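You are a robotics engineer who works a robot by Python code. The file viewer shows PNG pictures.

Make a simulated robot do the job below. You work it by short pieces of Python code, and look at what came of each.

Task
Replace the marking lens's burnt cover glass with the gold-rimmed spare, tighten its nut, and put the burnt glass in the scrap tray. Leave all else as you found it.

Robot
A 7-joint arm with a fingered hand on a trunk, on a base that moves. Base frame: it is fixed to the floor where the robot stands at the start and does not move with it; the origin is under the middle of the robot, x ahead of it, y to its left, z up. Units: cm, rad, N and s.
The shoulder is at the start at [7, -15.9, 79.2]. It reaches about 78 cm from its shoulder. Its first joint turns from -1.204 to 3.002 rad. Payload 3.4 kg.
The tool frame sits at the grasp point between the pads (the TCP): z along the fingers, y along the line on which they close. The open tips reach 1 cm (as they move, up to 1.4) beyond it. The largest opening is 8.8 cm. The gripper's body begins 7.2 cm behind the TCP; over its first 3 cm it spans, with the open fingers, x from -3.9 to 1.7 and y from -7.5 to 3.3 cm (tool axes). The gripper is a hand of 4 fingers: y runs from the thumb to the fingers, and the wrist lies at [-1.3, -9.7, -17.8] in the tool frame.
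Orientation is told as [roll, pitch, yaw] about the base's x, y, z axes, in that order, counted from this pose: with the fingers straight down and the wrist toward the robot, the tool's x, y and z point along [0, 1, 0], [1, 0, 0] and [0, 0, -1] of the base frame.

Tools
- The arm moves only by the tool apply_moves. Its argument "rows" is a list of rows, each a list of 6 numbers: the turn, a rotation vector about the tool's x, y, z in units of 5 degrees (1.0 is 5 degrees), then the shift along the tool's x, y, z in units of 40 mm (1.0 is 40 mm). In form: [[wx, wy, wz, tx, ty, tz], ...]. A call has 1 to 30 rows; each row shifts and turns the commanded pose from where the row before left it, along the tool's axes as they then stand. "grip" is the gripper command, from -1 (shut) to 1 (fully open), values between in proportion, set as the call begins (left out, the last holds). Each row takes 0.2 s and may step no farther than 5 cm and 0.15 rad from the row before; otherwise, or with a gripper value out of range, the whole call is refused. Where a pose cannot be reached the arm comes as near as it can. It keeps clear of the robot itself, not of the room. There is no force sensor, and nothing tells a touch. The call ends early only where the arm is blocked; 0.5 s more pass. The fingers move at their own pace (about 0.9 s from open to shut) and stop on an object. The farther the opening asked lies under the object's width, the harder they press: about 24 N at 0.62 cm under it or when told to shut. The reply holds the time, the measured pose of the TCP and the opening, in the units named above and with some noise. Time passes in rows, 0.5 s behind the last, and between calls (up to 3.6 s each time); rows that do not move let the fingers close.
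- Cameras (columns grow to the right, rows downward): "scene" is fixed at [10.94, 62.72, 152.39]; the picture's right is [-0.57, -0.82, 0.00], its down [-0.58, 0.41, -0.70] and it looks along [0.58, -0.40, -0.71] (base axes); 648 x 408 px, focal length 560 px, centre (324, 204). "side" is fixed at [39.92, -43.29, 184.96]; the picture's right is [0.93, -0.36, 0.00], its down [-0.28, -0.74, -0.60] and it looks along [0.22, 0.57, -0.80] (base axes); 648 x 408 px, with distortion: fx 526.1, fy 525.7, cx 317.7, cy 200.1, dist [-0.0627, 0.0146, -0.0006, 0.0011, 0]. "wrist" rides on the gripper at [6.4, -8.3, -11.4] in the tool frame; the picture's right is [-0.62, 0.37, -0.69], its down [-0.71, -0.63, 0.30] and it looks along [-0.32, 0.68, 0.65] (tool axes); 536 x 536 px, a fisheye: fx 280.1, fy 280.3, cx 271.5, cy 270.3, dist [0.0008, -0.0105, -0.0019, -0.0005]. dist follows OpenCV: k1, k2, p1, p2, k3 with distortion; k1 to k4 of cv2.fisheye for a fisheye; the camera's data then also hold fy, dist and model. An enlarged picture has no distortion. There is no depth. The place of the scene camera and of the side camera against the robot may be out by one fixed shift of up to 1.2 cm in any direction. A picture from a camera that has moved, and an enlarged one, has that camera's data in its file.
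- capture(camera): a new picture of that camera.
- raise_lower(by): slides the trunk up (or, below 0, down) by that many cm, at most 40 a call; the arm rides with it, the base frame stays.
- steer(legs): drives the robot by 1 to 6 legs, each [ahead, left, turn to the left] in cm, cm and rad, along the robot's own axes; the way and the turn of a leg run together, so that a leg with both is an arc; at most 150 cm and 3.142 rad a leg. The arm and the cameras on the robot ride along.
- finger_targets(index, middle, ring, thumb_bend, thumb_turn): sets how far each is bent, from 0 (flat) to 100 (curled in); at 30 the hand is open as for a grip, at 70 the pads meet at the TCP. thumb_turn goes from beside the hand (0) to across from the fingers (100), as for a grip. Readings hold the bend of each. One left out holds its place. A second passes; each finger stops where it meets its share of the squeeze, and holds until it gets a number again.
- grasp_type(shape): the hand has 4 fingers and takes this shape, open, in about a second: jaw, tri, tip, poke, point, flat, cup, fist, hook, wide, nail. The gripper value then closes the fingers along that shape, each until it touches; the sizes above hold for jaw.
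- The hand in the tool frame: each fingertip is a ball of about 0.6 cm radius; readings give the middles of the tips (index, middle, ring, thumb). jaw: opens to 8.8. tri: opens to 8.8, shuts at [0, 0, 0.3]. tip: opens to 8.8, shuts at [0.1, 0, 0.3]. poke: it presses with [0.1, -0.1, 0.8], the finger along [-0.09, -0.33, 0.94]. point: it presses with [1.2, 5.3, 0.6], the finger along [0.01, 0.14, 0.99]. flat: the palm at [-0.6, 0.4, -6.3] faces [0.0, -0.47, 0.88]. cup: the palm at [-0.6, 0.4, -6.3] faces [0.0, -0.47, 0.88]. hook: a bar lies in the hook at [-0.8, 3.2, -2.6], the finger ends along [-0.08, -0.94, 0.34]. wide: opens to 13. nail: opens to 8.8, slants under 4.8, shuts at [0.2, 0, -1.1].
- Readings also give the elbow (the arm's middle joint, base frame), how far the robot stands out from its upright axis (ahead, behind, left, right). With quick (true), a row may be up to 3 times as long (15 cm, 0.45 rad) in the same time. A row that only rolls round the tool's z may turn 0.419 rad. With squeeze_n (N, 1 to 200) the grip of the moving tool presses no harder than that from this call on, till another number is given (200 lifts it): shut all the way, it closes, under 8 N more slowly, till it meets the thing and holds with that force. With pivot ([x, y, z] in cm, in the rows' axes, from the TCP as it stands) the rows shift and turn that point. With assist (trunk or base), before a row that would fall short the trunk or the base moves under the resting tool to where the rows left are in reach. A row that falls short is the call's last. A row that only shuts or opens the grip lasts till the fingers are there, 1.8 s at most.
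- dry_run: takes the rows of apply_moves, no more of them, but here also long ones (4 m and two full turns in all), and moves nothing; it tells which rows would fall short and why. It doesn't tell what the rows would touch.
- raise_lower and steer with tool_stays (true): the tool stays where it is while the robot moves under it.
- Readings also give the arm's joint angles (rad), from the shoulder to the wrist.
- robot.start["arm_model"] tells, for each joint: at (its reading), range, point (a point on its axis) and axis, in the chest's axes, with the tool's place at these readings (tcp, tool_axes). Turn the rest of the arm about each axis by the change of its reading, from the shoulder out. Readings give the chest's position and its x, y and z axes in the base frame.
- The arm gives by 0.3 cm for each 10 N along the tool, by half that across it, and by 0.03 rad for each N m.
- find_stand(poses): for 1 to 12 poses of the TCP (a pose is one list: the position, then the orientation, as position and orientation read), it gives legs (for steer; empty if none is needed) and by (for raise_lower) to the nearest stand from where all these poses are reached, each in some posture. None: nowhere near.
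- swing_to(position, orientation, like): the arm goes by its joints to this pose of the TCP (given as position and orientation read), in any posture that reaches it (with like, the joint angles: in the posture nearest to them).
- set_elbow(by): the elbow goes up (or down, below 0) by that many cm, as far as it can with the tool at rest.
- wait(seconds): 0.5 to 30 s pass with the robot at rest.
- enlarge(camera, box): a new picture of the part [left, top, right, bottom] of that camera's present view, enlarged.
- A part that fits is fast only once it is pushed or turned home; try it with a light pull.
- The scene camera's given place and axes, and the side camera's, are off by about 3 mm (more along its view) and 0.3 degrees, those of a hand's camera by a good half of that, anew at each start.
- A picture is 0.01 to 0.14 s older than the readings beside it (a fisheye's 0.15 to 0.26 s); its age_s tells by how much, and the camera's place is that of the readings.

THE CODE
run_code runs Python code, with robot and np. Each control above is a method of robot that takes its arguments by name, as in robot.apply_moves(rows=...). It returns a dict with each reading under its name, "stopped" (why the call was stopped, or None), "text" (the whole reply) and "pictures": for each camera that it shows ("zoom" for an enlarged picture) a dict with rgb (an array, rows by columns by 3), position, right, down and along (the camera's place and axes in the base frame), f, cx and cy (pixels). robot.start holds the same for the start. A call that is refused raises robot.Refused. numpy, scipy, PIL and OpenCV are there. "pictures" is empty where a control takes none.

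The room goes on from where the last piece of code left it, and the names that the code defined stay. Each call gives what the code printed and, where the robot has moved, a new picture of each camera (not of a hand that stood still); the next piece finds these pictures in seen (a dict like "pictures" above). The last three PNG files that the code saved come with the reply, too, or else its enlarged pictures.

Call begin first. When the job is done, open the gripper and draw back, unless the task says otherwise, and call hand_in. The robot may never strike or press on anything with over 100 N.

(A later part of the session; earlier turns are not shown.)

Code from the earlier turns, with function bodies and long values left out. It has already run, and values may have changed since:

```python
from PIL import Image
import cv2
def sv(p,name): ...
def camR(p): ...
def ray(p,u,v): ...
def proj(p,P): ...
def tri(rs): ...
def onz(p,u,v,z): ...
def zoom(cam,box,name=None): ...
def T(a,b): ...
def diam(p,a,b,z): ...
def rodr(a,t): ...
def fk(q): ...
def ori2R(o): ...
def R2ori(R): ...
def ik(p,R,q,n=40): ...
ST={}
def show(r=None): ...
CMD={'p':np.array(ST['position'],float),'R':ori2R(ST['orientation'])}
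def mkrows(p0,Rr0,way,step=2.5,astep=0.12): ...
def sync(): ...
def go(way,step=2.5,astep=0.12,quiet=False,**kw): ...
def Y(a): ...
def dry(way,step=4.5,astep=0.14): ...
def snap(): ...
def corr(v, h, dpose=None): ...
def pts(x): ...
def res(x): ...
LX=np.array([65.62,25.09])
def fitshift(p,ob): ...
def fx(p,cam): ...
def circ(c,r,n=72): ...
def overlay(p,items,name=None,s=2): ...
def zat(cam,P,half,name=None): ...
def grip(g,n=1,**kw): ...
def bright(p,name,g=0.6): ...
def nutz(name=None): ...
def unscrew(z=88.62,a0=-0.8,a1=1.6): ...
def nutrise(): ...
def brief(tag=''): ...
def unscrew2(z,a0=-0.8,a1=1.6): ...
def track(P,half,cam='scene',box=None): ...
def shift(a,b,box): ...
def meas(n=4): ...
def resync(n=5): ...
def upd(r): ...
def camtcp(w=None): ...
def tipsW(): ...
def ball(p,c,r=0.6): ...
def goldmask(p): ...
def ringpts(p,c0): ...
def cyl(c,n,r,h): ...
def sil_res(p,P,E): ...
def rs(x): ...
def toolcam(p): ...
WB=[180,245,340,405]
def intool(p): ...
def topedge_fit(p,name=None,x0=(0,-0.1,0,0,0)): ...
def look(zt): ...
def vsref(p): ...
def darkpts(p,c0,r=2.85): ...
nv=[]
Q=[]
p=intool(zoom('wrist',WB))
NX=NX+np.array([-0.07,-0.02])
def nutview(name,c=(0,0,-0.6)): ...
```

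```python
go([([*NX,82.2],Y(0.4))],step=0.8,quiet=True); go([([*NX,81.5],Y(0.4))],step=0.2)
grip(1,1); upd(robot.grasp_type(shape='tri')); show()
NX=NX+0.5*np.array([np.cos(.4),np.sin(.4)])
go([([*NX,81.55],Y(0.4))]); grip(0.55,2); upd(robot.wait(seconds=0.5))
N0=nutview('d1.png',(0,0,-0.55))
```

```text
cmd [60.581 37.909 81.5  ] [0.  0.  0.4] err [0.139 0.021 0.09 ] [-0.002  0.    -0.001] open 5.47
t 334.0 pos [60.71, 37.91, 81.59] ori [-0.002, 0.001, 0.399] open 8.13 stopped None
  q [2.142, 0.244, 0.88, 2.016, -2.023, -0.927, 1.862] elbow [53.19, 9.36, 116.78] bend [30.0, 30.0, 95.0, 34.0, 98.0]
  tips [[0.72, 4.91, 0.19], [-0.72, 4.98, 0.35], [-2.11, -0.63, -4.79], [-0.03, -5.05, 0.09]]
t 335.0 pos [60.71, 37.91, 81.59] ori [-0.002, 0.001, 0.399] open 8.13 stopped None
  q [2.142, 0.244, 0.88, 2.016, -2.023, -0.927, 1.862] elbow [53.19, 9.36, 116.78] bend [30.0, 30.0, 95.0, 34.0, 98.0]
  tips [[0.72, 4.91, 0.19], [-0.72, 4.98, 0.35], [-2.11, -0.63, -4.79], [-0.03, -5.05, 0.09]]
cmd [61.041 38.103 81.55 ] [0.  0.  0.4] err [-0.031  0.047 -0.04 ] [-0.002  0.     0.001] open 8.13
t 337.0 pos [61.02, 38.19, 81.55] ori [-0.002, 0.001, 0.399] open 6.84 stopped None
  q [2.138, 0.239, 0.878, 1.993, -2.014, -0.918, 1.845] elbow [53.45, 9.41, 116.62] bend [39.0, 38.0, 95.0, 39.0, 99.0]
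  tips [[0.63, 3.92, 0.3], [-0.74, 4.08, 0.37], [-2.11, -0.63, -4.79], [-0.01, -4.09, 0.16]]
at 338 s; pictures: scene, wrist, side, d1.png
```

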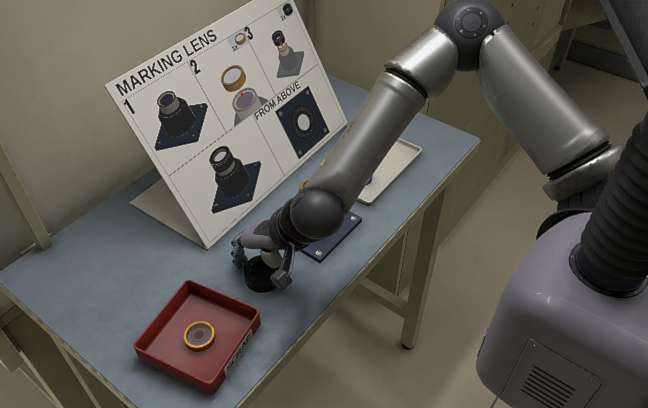

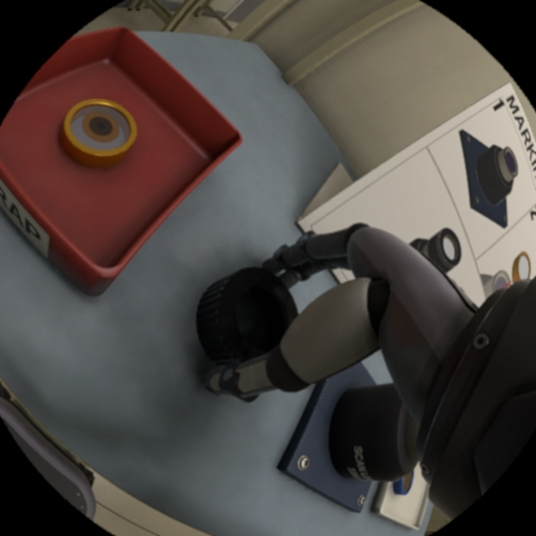

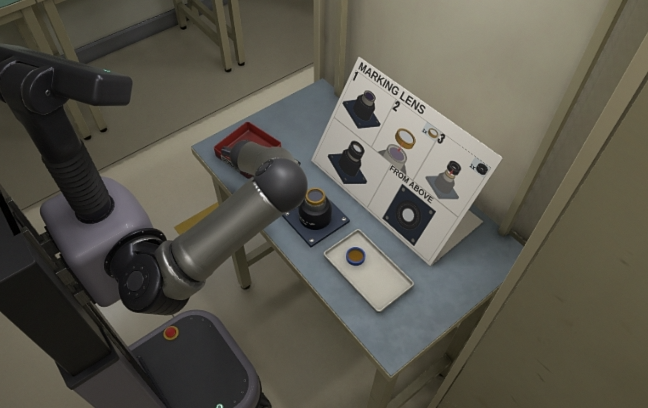

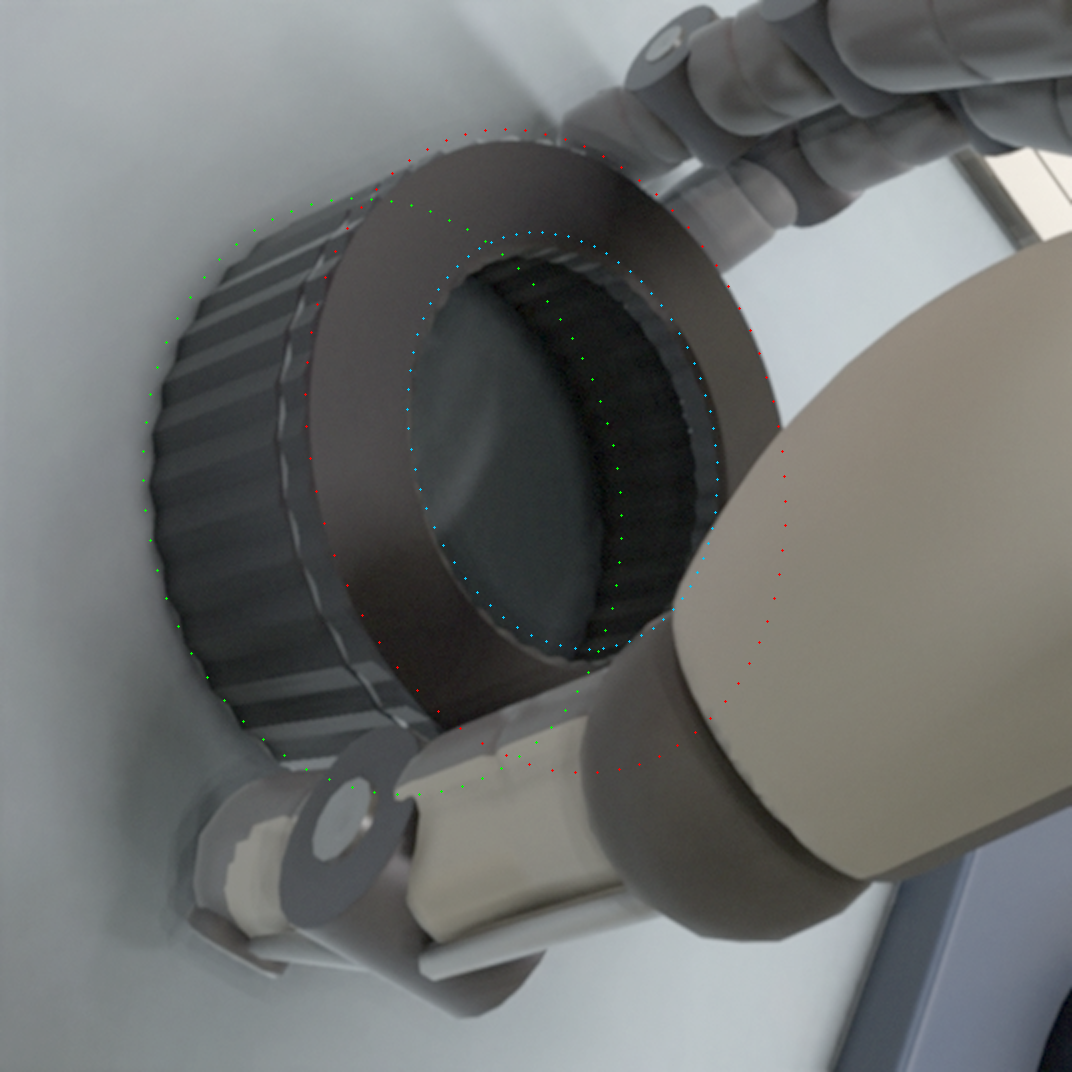

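```python
NX=NX+np.array([-0.01,-0.11]); go([([*NX,81.68],Y(0.4))],quiet=True)
grip(0.3,2,squeeze_n=6); grip(-1,4,squeeze_n=6); upd(robot.wait(seconds=1.0)); show()
N0=nutview('d1.png',(0,0,-0.45))
```

```text
t 339.2 pos [61.14, 37.98, 81.84] ori [-0.002, 0.001, 0.399] open 5.77 stopped None
  q [2.142, 0.244, 0.878, 1.998, -2.011, -0.918, 1.843] elbow [53.31, 9.54, 116.79] bend [44.0, 44.0, 95.0, 44.0, 99.0]
  tips [[0.76, 3.46, 0.38], [-0.72, 3.52, 0.23], [-2.09, -0.55, -4.59], [0.09, -3.46, 0.34]]
t 340.7 pos [61.14, 37.98, 81.83] ori [-0.002, 0.001, 0.399] open 5.26 stopped None
  q [2.142, 0.244, 0.878, 1.998, -2.011, -0.918, 1.841] elbow [53.31, 9.54, 116.79] bend [46.0, 47.0, 99.0, 46.0, 99.0]
  tips [[0.68, 3.22, 0.3], [-0.71, 3.17, 0.28], [-2.06, -0.58, -5.19], [-0.03, -3.36, 0.3]]
t 341.7 pos [61.13, 37.98, 81.84] ori [-0.002, 0.001, 0.399] open 5.29 stopped None
  q [2.142, 0.244, 0.878, 1.997, -2.009, -0.918, 1.841] elbow [53.31, 9.54, 116.79] bend [46.0, 47.0, 100.0, 45.0, 99.0]
  tips [[0.68, 3.22, 0.3], [-0.71, 3.17, 0.28], [-2.09, -0.43, -5.48], [-0.03, -3.36, 0.3]]
at 342 s; pictures: scene, wrist, side, d1.png
```

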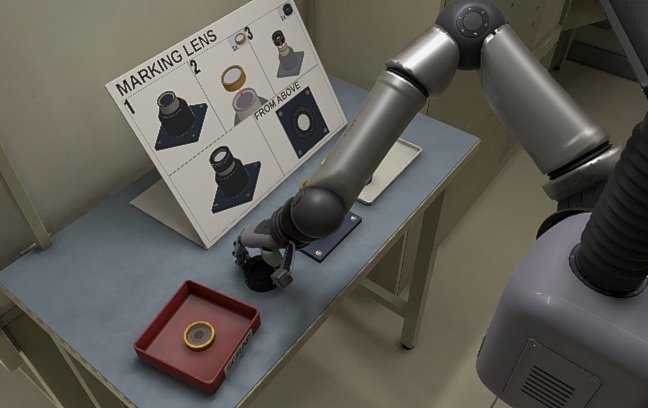

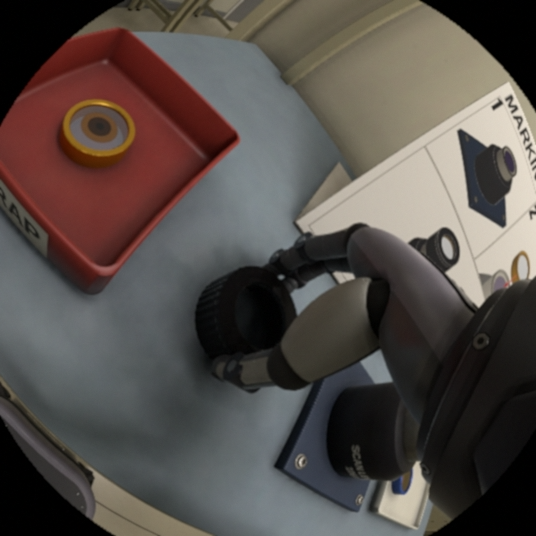

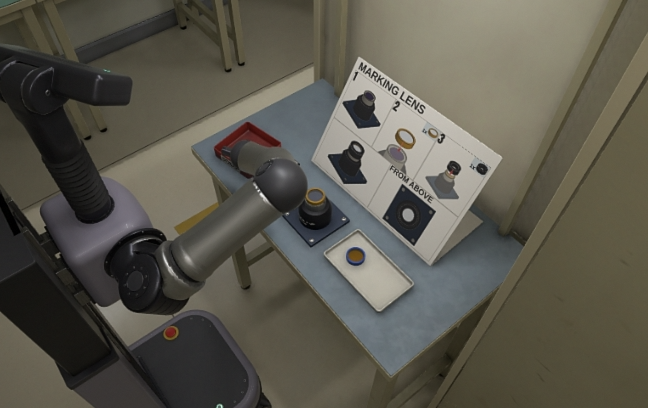

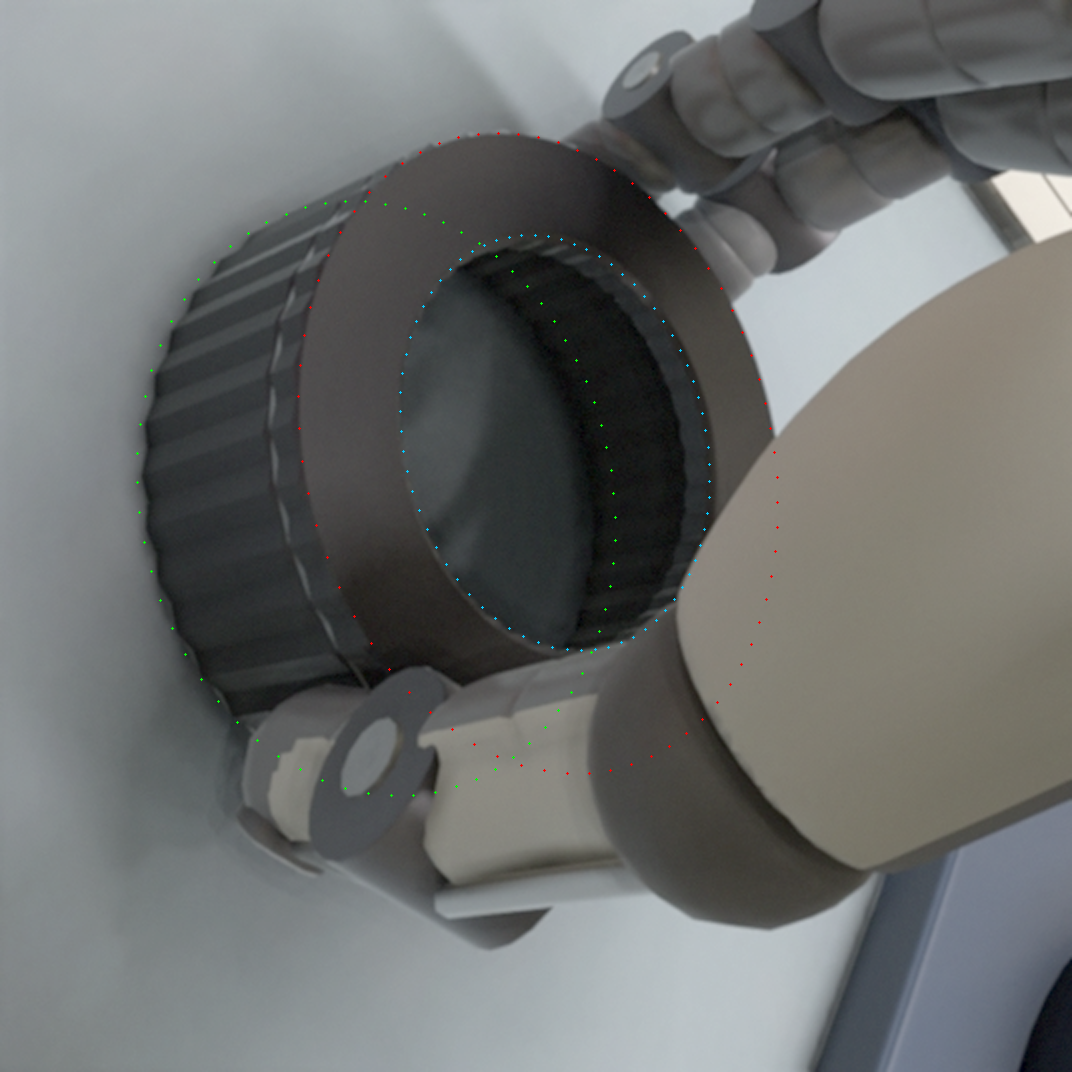

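```python
grip(-1,3,squeeze_n=12); upd(robot.wait(seconds=1.0))
go([([*NX,82.7],Y(0.4))],step=0.25); go([([*NX,86],Y(0.4))],step=0.8); upd(robot.wait(seconds=0.5)); show()
N1=nutview('d3.png',(0,0,-0.45))
go([([*NX,96],Y(0.4))],step=1.5)
go([([*LX,96],Y(0.3))],step=1.5)
go([([*LX,91.9],Y(0.3))],step=0.8); upd(robot.wait(seconds=0.5)); show(); print(camtcp()[0])
def lookn(zt):
    its=[circ([*LX,zt],2.85),circ([*LX,zt-2.4],2.9),circ([*LX,zt],1.86),circ([*LX,87.7],2.44)]
    for i,c in enumerate(('scene','side')):
        p=zat(c,[*LX,88],34); p['rgb']=(np.asarray(p['rgb'])/255.)**0.6*255
        im=overlay(p,its,s=3); Image.fromarray(im[0:1000,480:1470]).save('d%d.png'%(i+1))
lookn(92.0)
```

```text
t 342.4 pos [61.12, 37.98, 81.85] ori [-0.002, 0.001, 0.399] open 5.17 stopped None
  q [2.142, 0.244, 0.878, 1.998, -2.011, -0.918, 1.843] elbow [53.31, 9.54, 116.79] bend [46.0, 47.0, 100.0, 46.0, 100.0]
  tips [[0.73, 3.21, 0.34], [-0.68, 3.12, 0.42], [-2.09, -0.29, -5.49], [0.1, -3.15, 0.32]]
cmd [61.031 37.993 82.7  ] [0.  0.  0.4] err [ 0.009 -0.023  0.05 ] [-0.002  0.    -0.001] open 5.17
cmd [61.031 37.993 86.   ] [0.  0.  0.4] err [0.009 0.067 0.13 ] [-0.002  0.    -0.001] open 5.12
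t 347.0 pos [61.04, 38.07, 86.14] ori [-0.002, 0.001, 0.399] open 5.12 stopped None
  q [2.229, 0.288, 0.935, 2.007, -1.871, -0.942, 1.726] elbow [52.56, 7.77, 118.75] bend [47.0, 47.0, 100.0, 47.0, 100.0]
  tips [[0.7, 3.07, 0.3], [-0.68, 3.12, 0.42], [-2.09, -0.29, -5.49], [0.1, -3.15, 0.32]]
cmd [61.031 37.993 96.   ] [0.  0.  0.4] err [-0.101  0.097  0.08 ] [-0.002  0.    -0.001] open 5.08
cmd [65.62 25.09 96.  ] [0.  0.  0.3] err [-0.02  0.12  0.02] [ 0.003  0.002 -0.   ] open 5.08
cmd [65.62 25.09 91.9 ] [0.  0.  0.3] err [ 0.05 -0.05  0.14] [ 0.003  0.002 -0.   ] open 5.08
t 353.7 pos [65.67, 25.04, 92.02] ori [0.003, 0.001, 0.3] open 5.08 stopped None
  q [2.438, 0.764, 0.84, 2.157, -1.768, -1.005, 1.389] elbow [48.51, -5.63, 118.27] bend [47.0, 47.0, 100.0, 47.0, 100.0]
  tips [[0.7, 3.07, 0.3], [-0.68, 3.12, 0.42], [-2.09, -0.29, -5.49], [0.1, -3.15, 0.32]]
[65.704 25.07  91.927]
at 354 s; pictures: scene, wrist, side, d3.png, d1.png, d2.png
```

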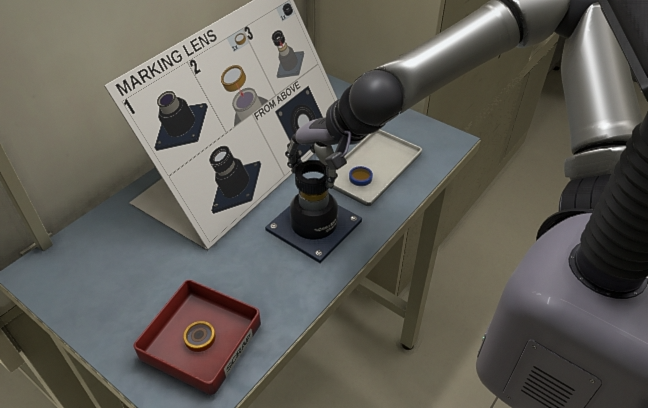

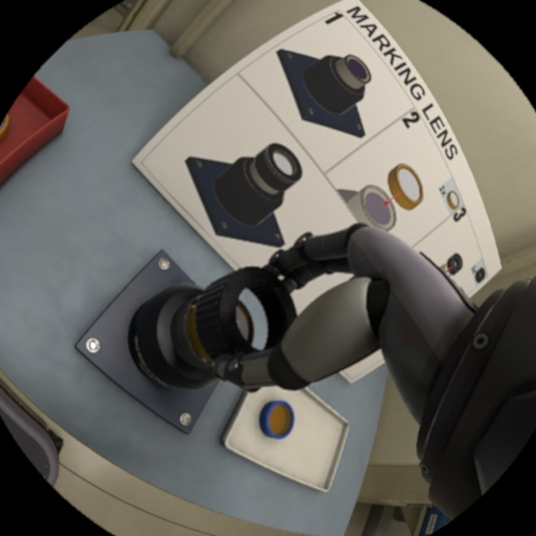

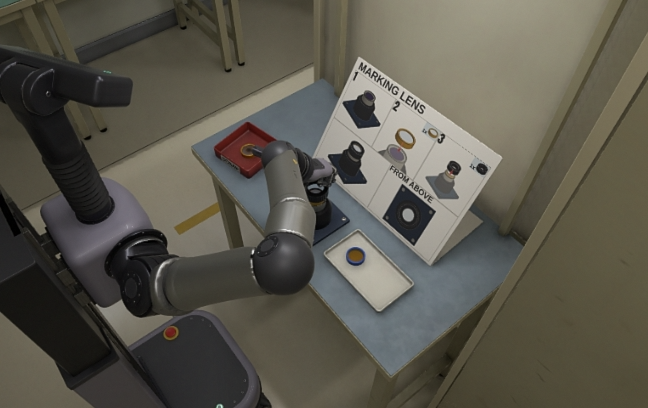

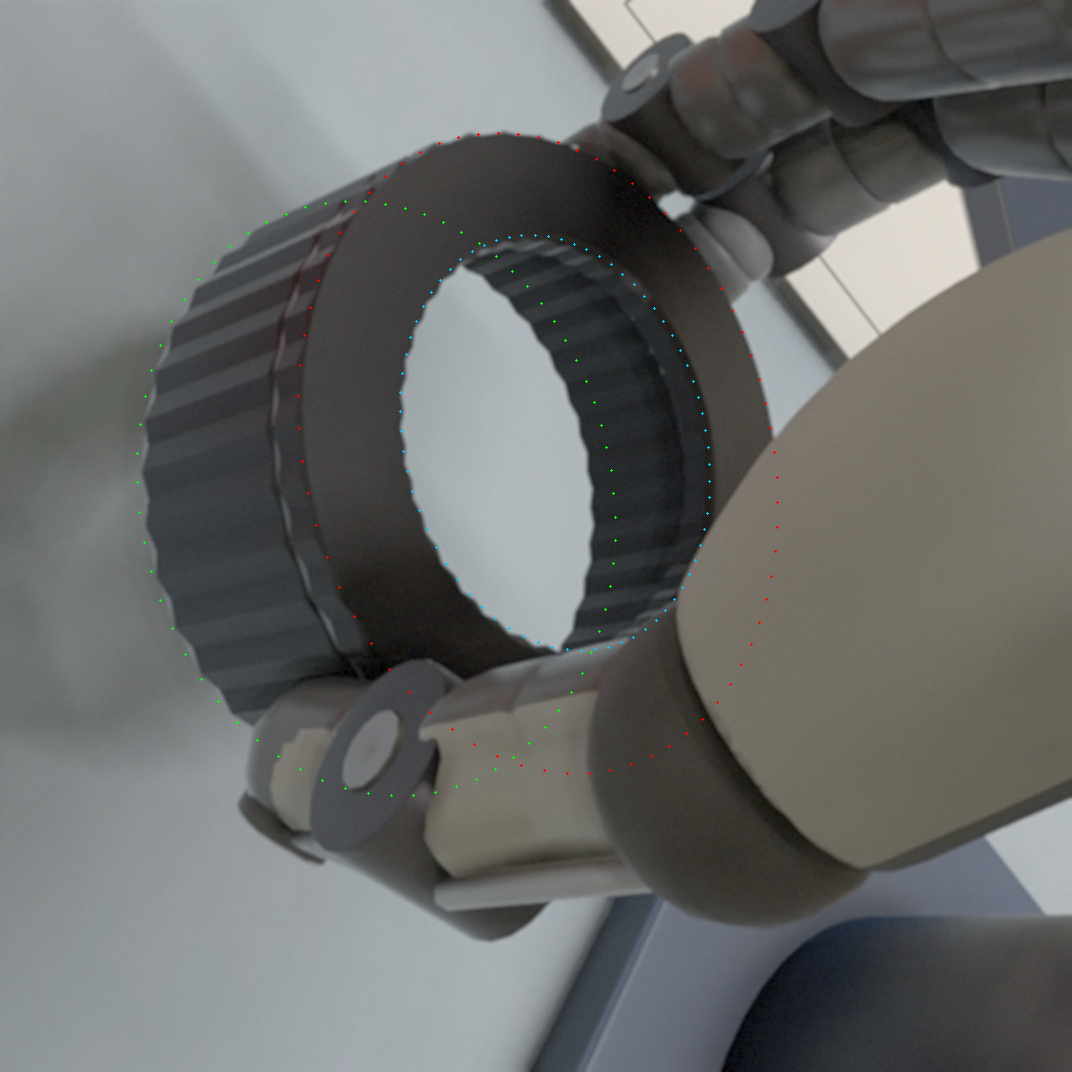

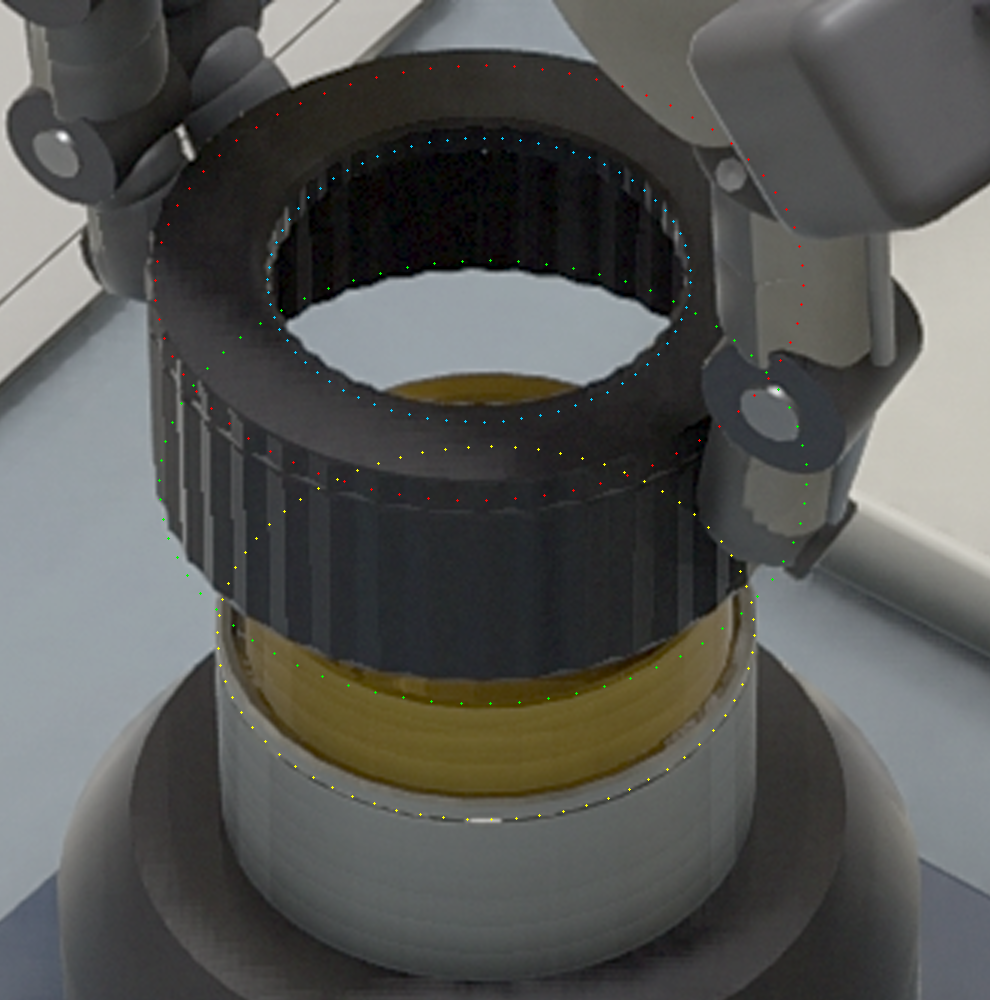

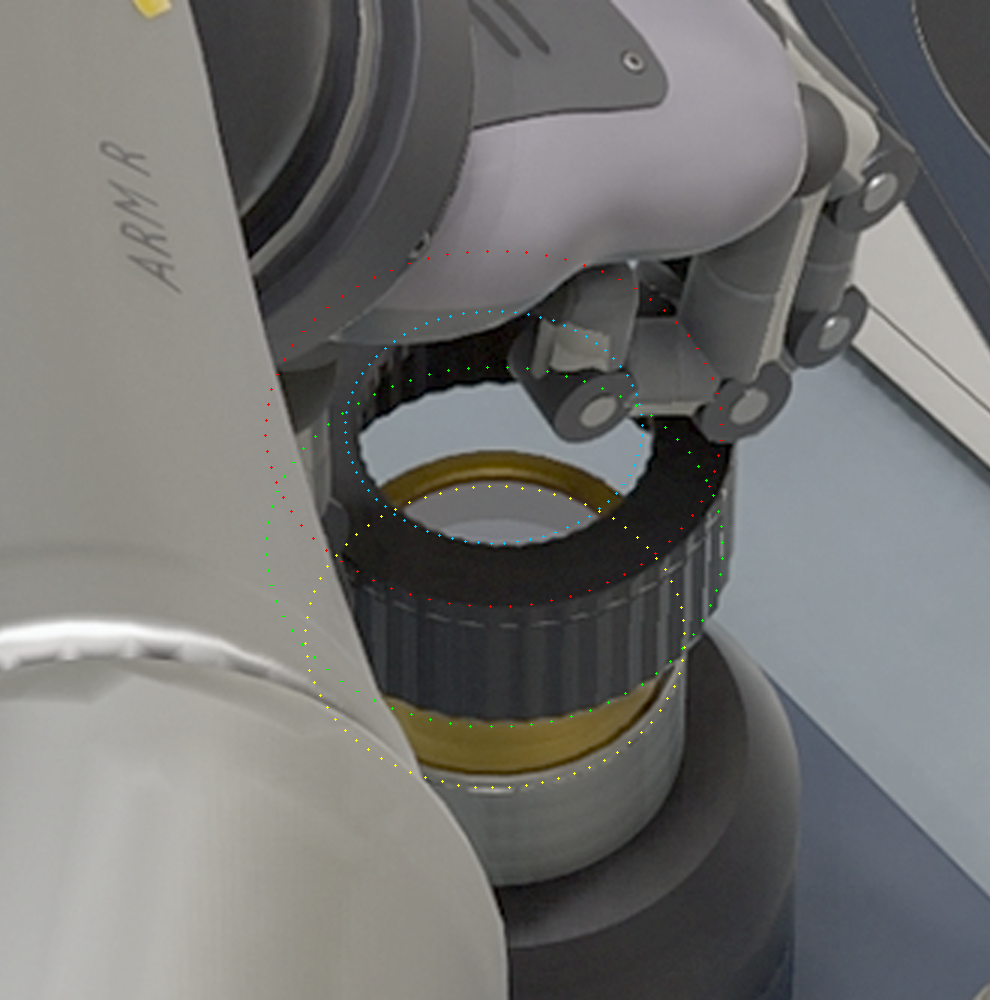

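```python
PX=LX+np.array([-0.115,0.045])
go([([*PX,91.9],Y(0.3)),([*PX,90.4],Y(0.3))],step=0.2); upd(robot.wait(seconds=0.5)); show()
lookn(90.59); N2=nutview('d3.png',(0,0,-0.45))
```

```text
cmd [65.505 25.135 90.4  ] [0.  0.  0.3] err [ 0.005 -0.125  0.   ] [ 0.001 -0.001  0.   ] open 5.08
t 356.4 pos [65.51, 25.01, 90.39] ori [0.001, 0.001, 0.3] open 5.08 stopped None
  q [2.416, 0.759, 0.817, 2.176, -1.822, -0.986, 1.436] elbow [49.29, -5.57, 118.02] bend [47.0, 47.0, 100.0, 47.0, 100.0]
  tips [[0.7, 3.07, 0.3], [-0.68, 3.12, 0.42], [-2.09, -0.29, -5.49], [0.1, -3.15, 0.32]]
at 356 s; pictures: scene, wrist, side, d1.png, d2.png, d3.png
```

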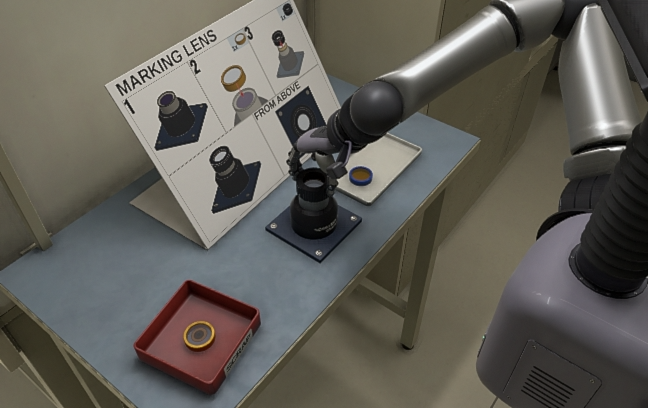

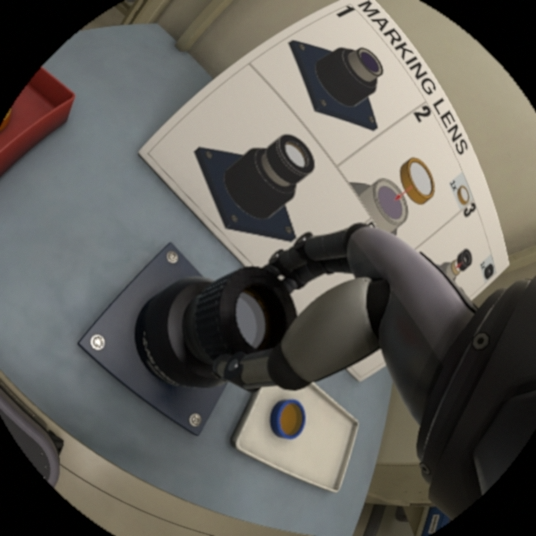

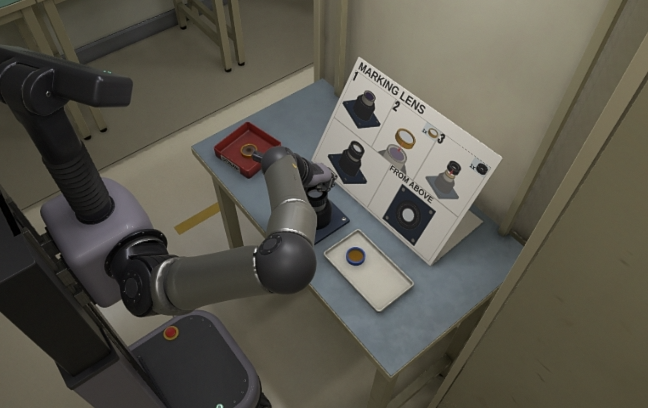

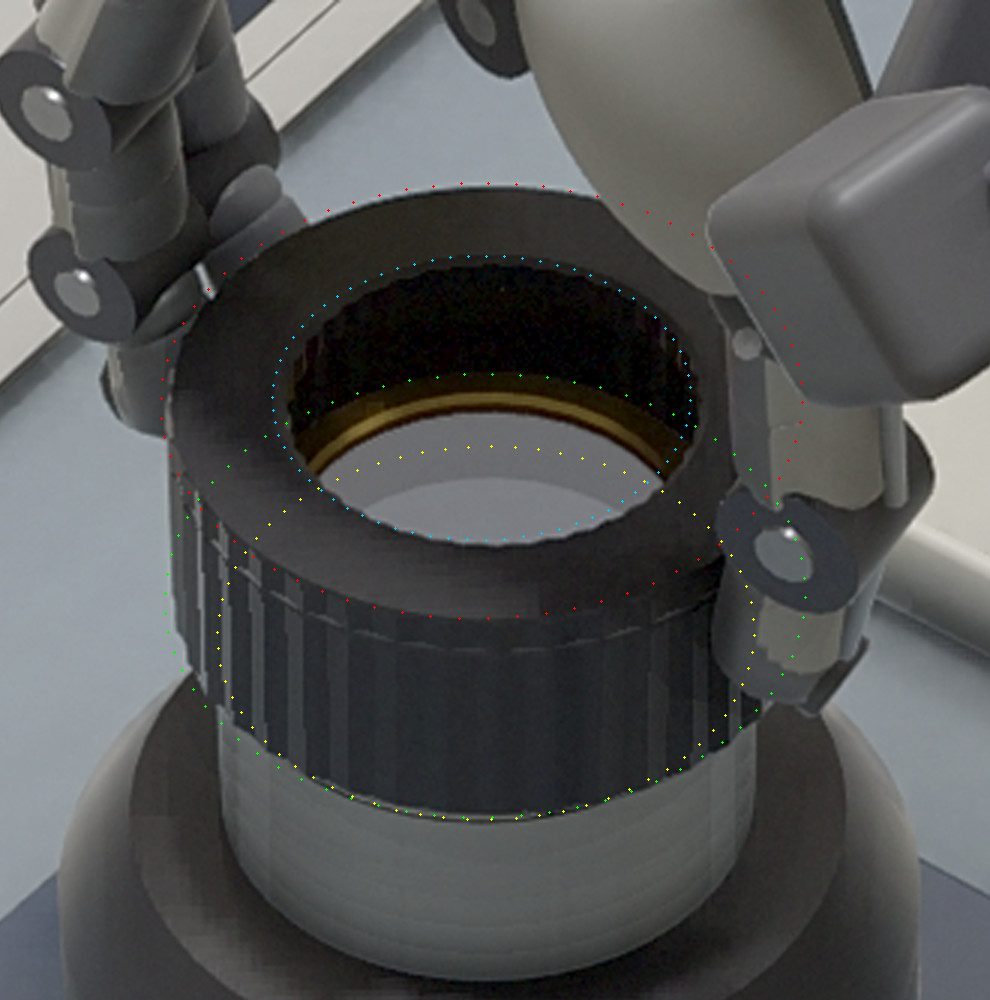

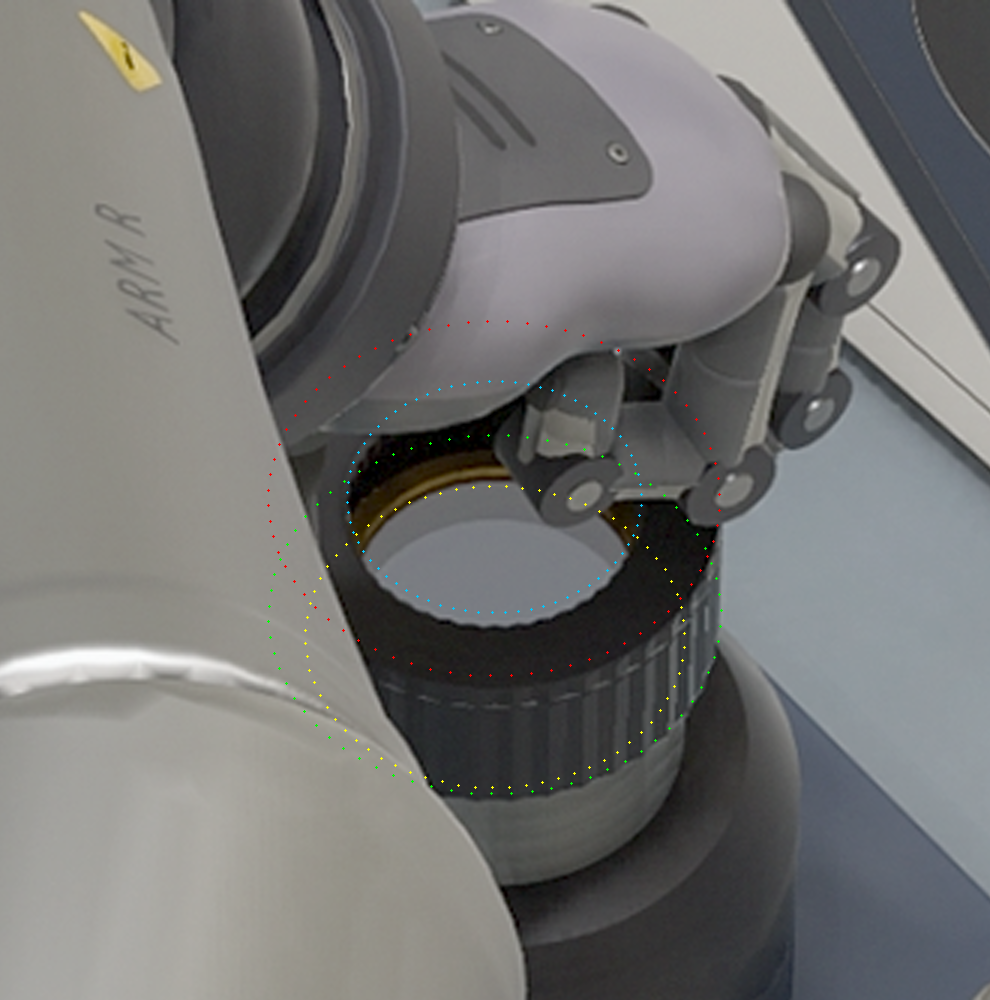

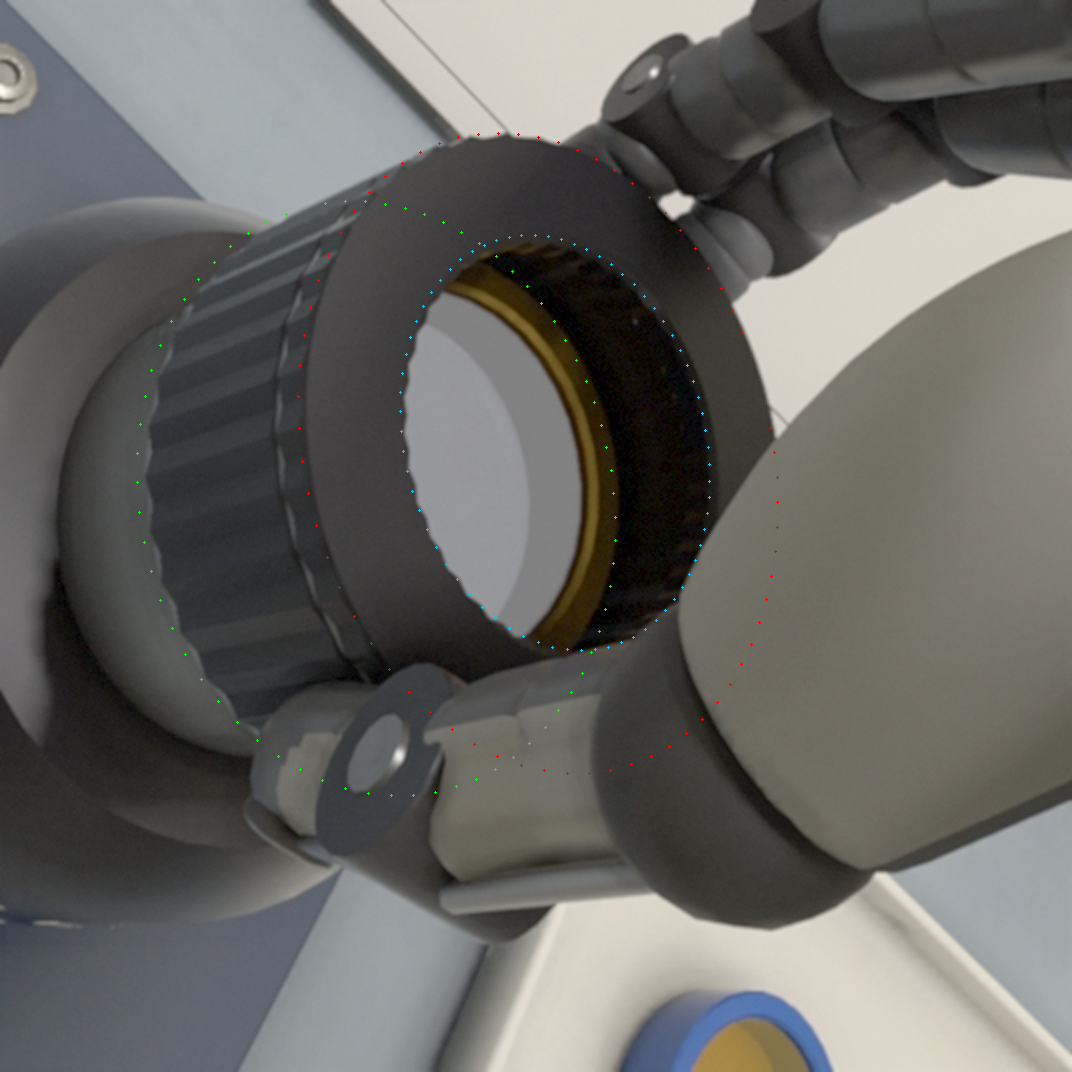

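```python
PX=PX+np.array([0.045,0.07])
go([([*PX,90.4],Y(0.3))],quiet=True); upd(robot.wait(seconds=0.5))
prev=None
for z in [90.2,90.0,89.8,89.6,89.45,89.3,89.2]:
    go([([*PX,z],Y(0.3))],quiet=True); upd(robot.wait(seconds=0.5)); h=nutrise(); print(z,ST['position'],h)
    if prev is not None and prev-h<0.04: break
    prev=h
lookn(89.65); N2=nutview('d3.png',(0,0,-0.45))
```

```text
90.2 [65.6, 25.14, 90.24] 0.9973154587409541
90.0 [65.56, 25.16, 90.06] 0.8242223670960412
89.8 [65.53, 25.16, 89.79] 0.5876836831563663
89.6 [65.44, 25.18, 89.6] 0.5156125919022043
89.45 [65.57, 25.11, 89.68] 0.4020976369775448
89.3 [65.56, 25.1, 89.66] 0.4021075948129019
at 365 s; pictures: scene, wrist, side, d1.png, d2.png, d3.png
```

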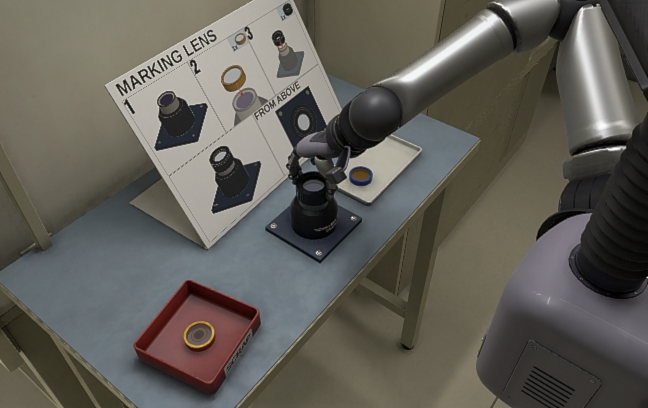

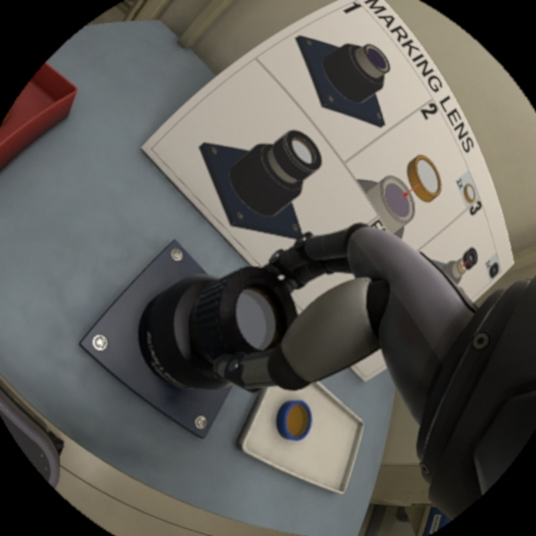

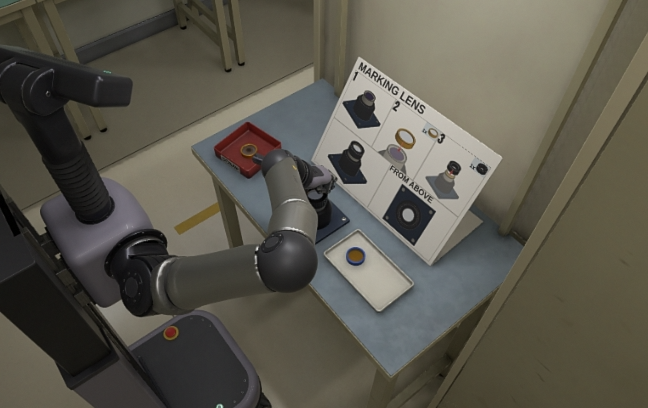

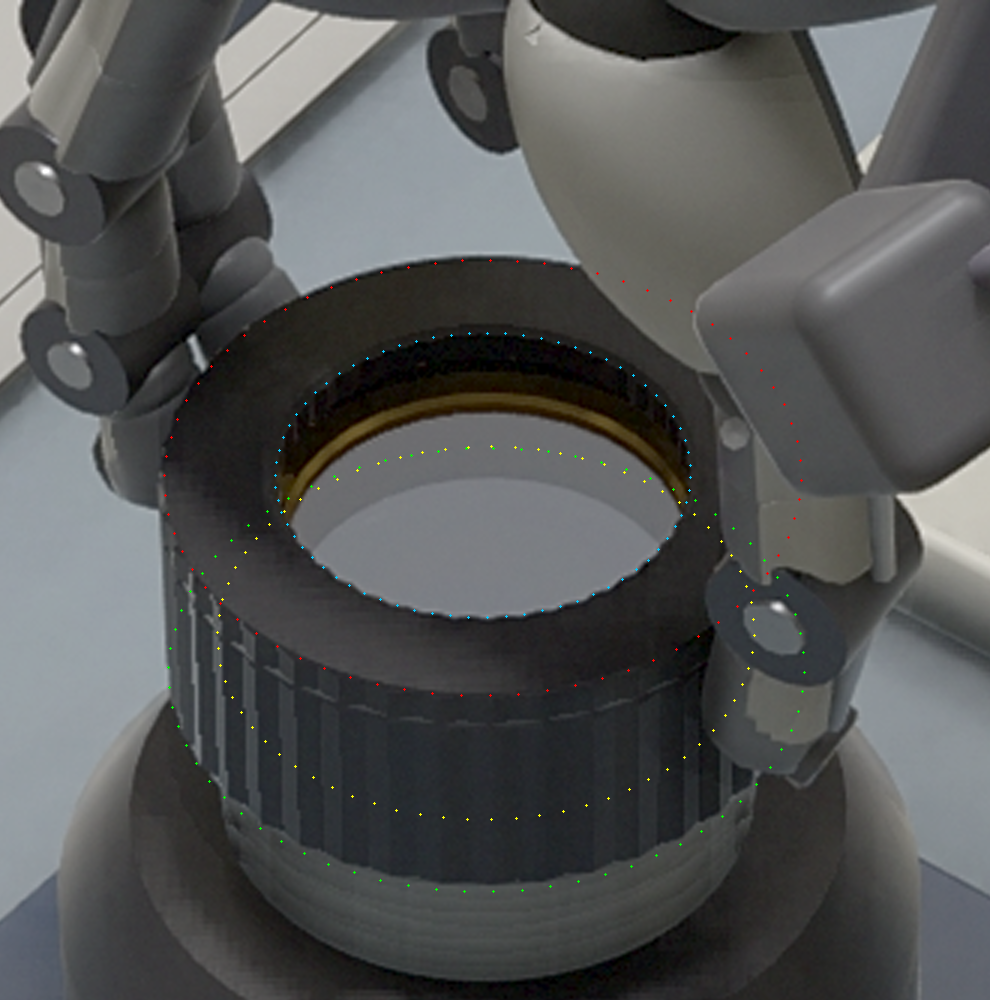

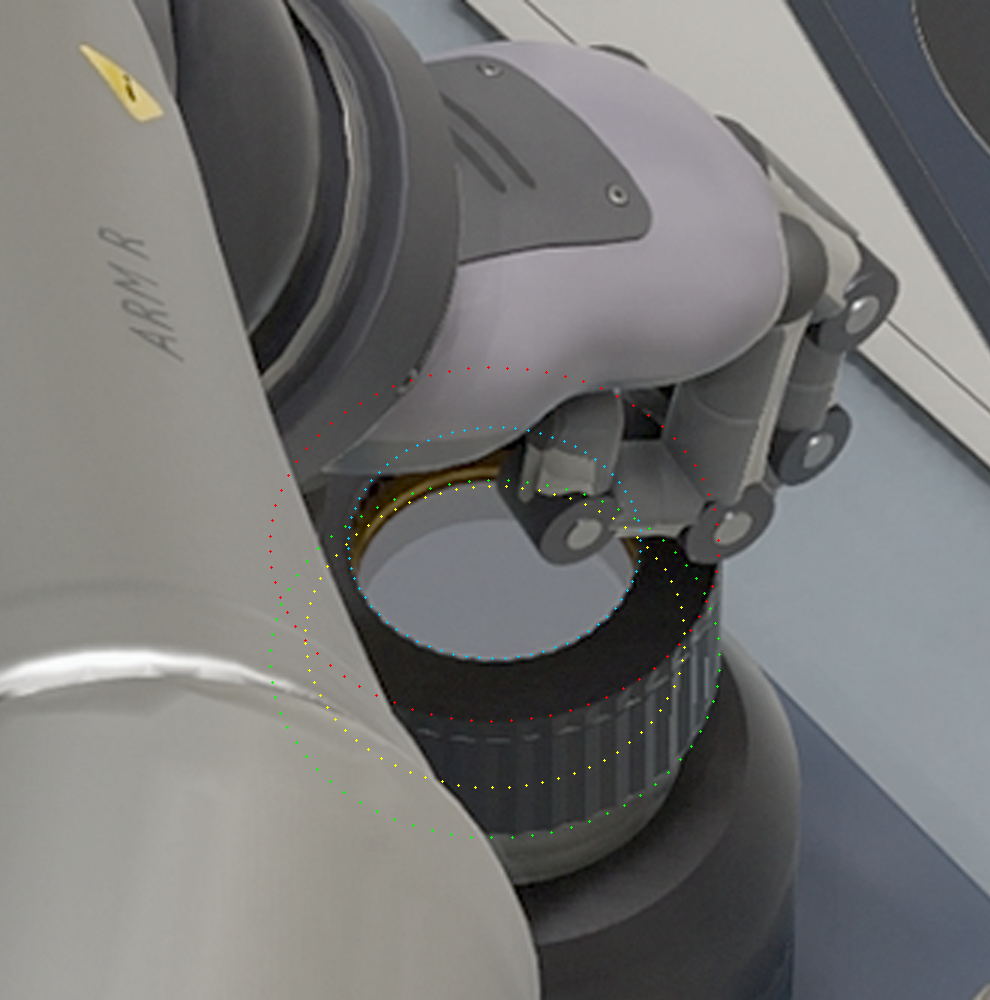

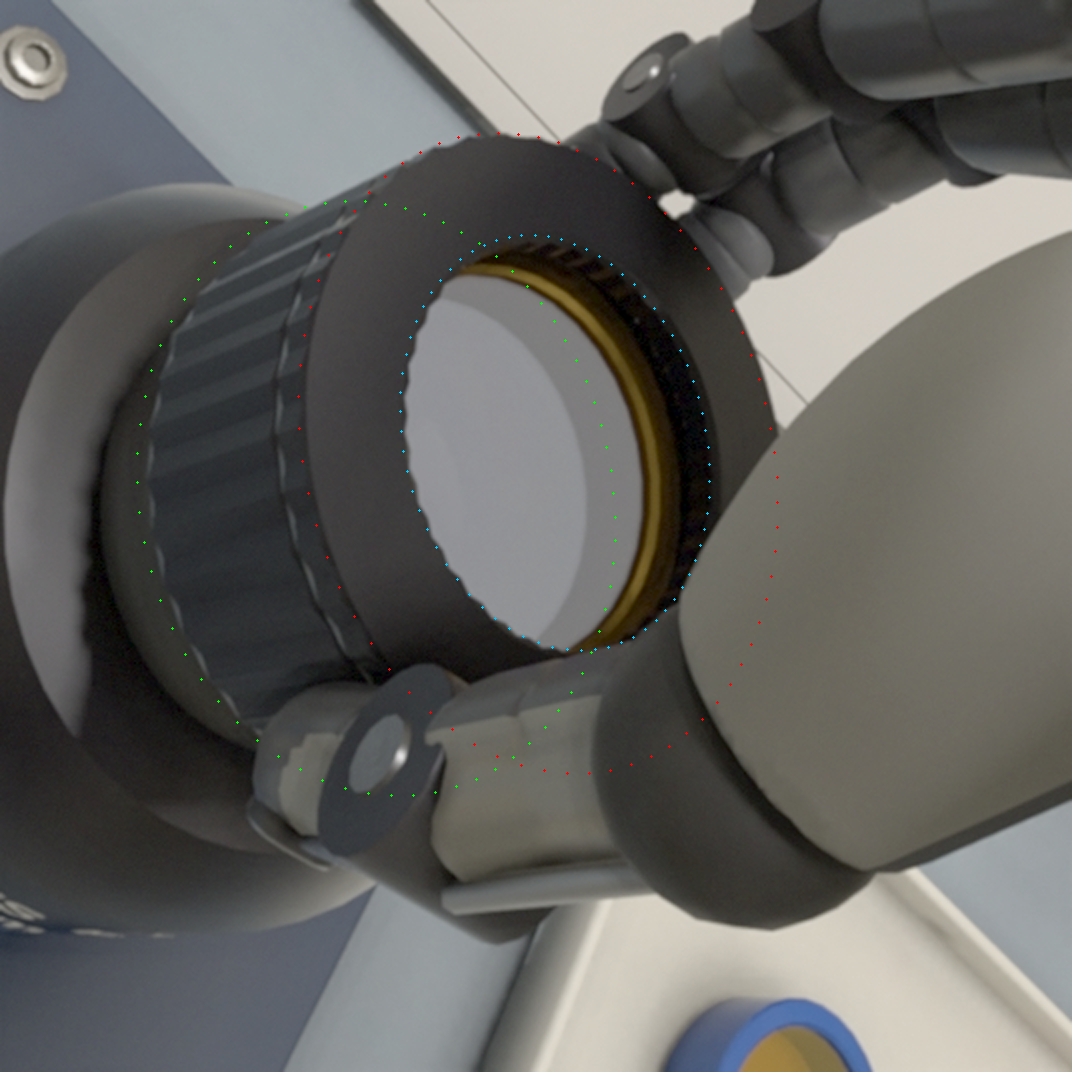

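```python
PX=LX+np.array([-0.03,0.04])
go([([*PX,89.35],Y(-0.8))],astep=0.08); show()
go([([*PX,89.45],Y(-0.8))],quiet=True)
grip(0.7,1)
go([([*PX,89.3],Y(0.4)),([*PX,89.3],Y(1.6))],astep=0.14); show(); print(nutrise()); nutz('d1.png');
```

```text
cmd [65.59 25.13 89.35] [ 0.   0.  -0.8] err [-0.11  0.    0.15] [ 0.003 -0.     0.006] open 5.02
t 368.4 pos [65.48, 25.13, 89.5] ori [0.002, 0.002, -0.794] open 5.02 stopped None
  q [2.299, 0.365, 0.878, 1.892, -1.473, -1.51, 2.363] elbow [51.47, 5.34, 119.69] bend [47.0, 47.0, 100.0, 47.0, 100.0]
  tips [[0.7, 3.07, 0.3], [-0.72, 3.1, 0.29], [-2.09, -0.29, -5.49], [0.1, -3.15, 0.32]]
t 370.1 pos [65.47, 25.14, 89.53] ori [0.001, 0.003, -0.797] open 7.52 stopped None
  q [2.3, 0.365, 0.878, 1.89, -1.471, -1.51, 2.363] elbow [51.47, 5.34, 119.69] bend [36.0, 36.0, 96.0, 36.0, 98.0]
  tips [[0.63, 4.34, 0.37], [-0.7, 4.28, 0.32], [-2.12, -0.51, -4.76], [0.0, -4.36, 0.3]]
cmd [65.59 25.13 89.3 ] [0.  0.  1.6] err [-0.1  -0.02 -0.01] [ 0.001  0.    -0.   ] open 7.51
t 374.4 pos [65.49, 25.11, 89.29] ori [0.0, -0.001, 1.6] open 7.51 stopped None
  q [2.07, 0.953, 1.073, 1.829, -0.925, -0.887, -0.681] elbow [51.17, -8.68, 110.77] bend [36.0, 36.0, 95.0, 36.0, 98.0]
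  tips [[0.63, 4.34, 0.37], [-0.7, 4.28, 0.32], [-2.08, -0.53, -4.74], [0.0, -4.36, 0.3]]
0.3820779342049397
nut rise cm (far edge, hole edge) [0.382 0.388]
at 374 s; pictures: scene, wrist, side, d1.png
```

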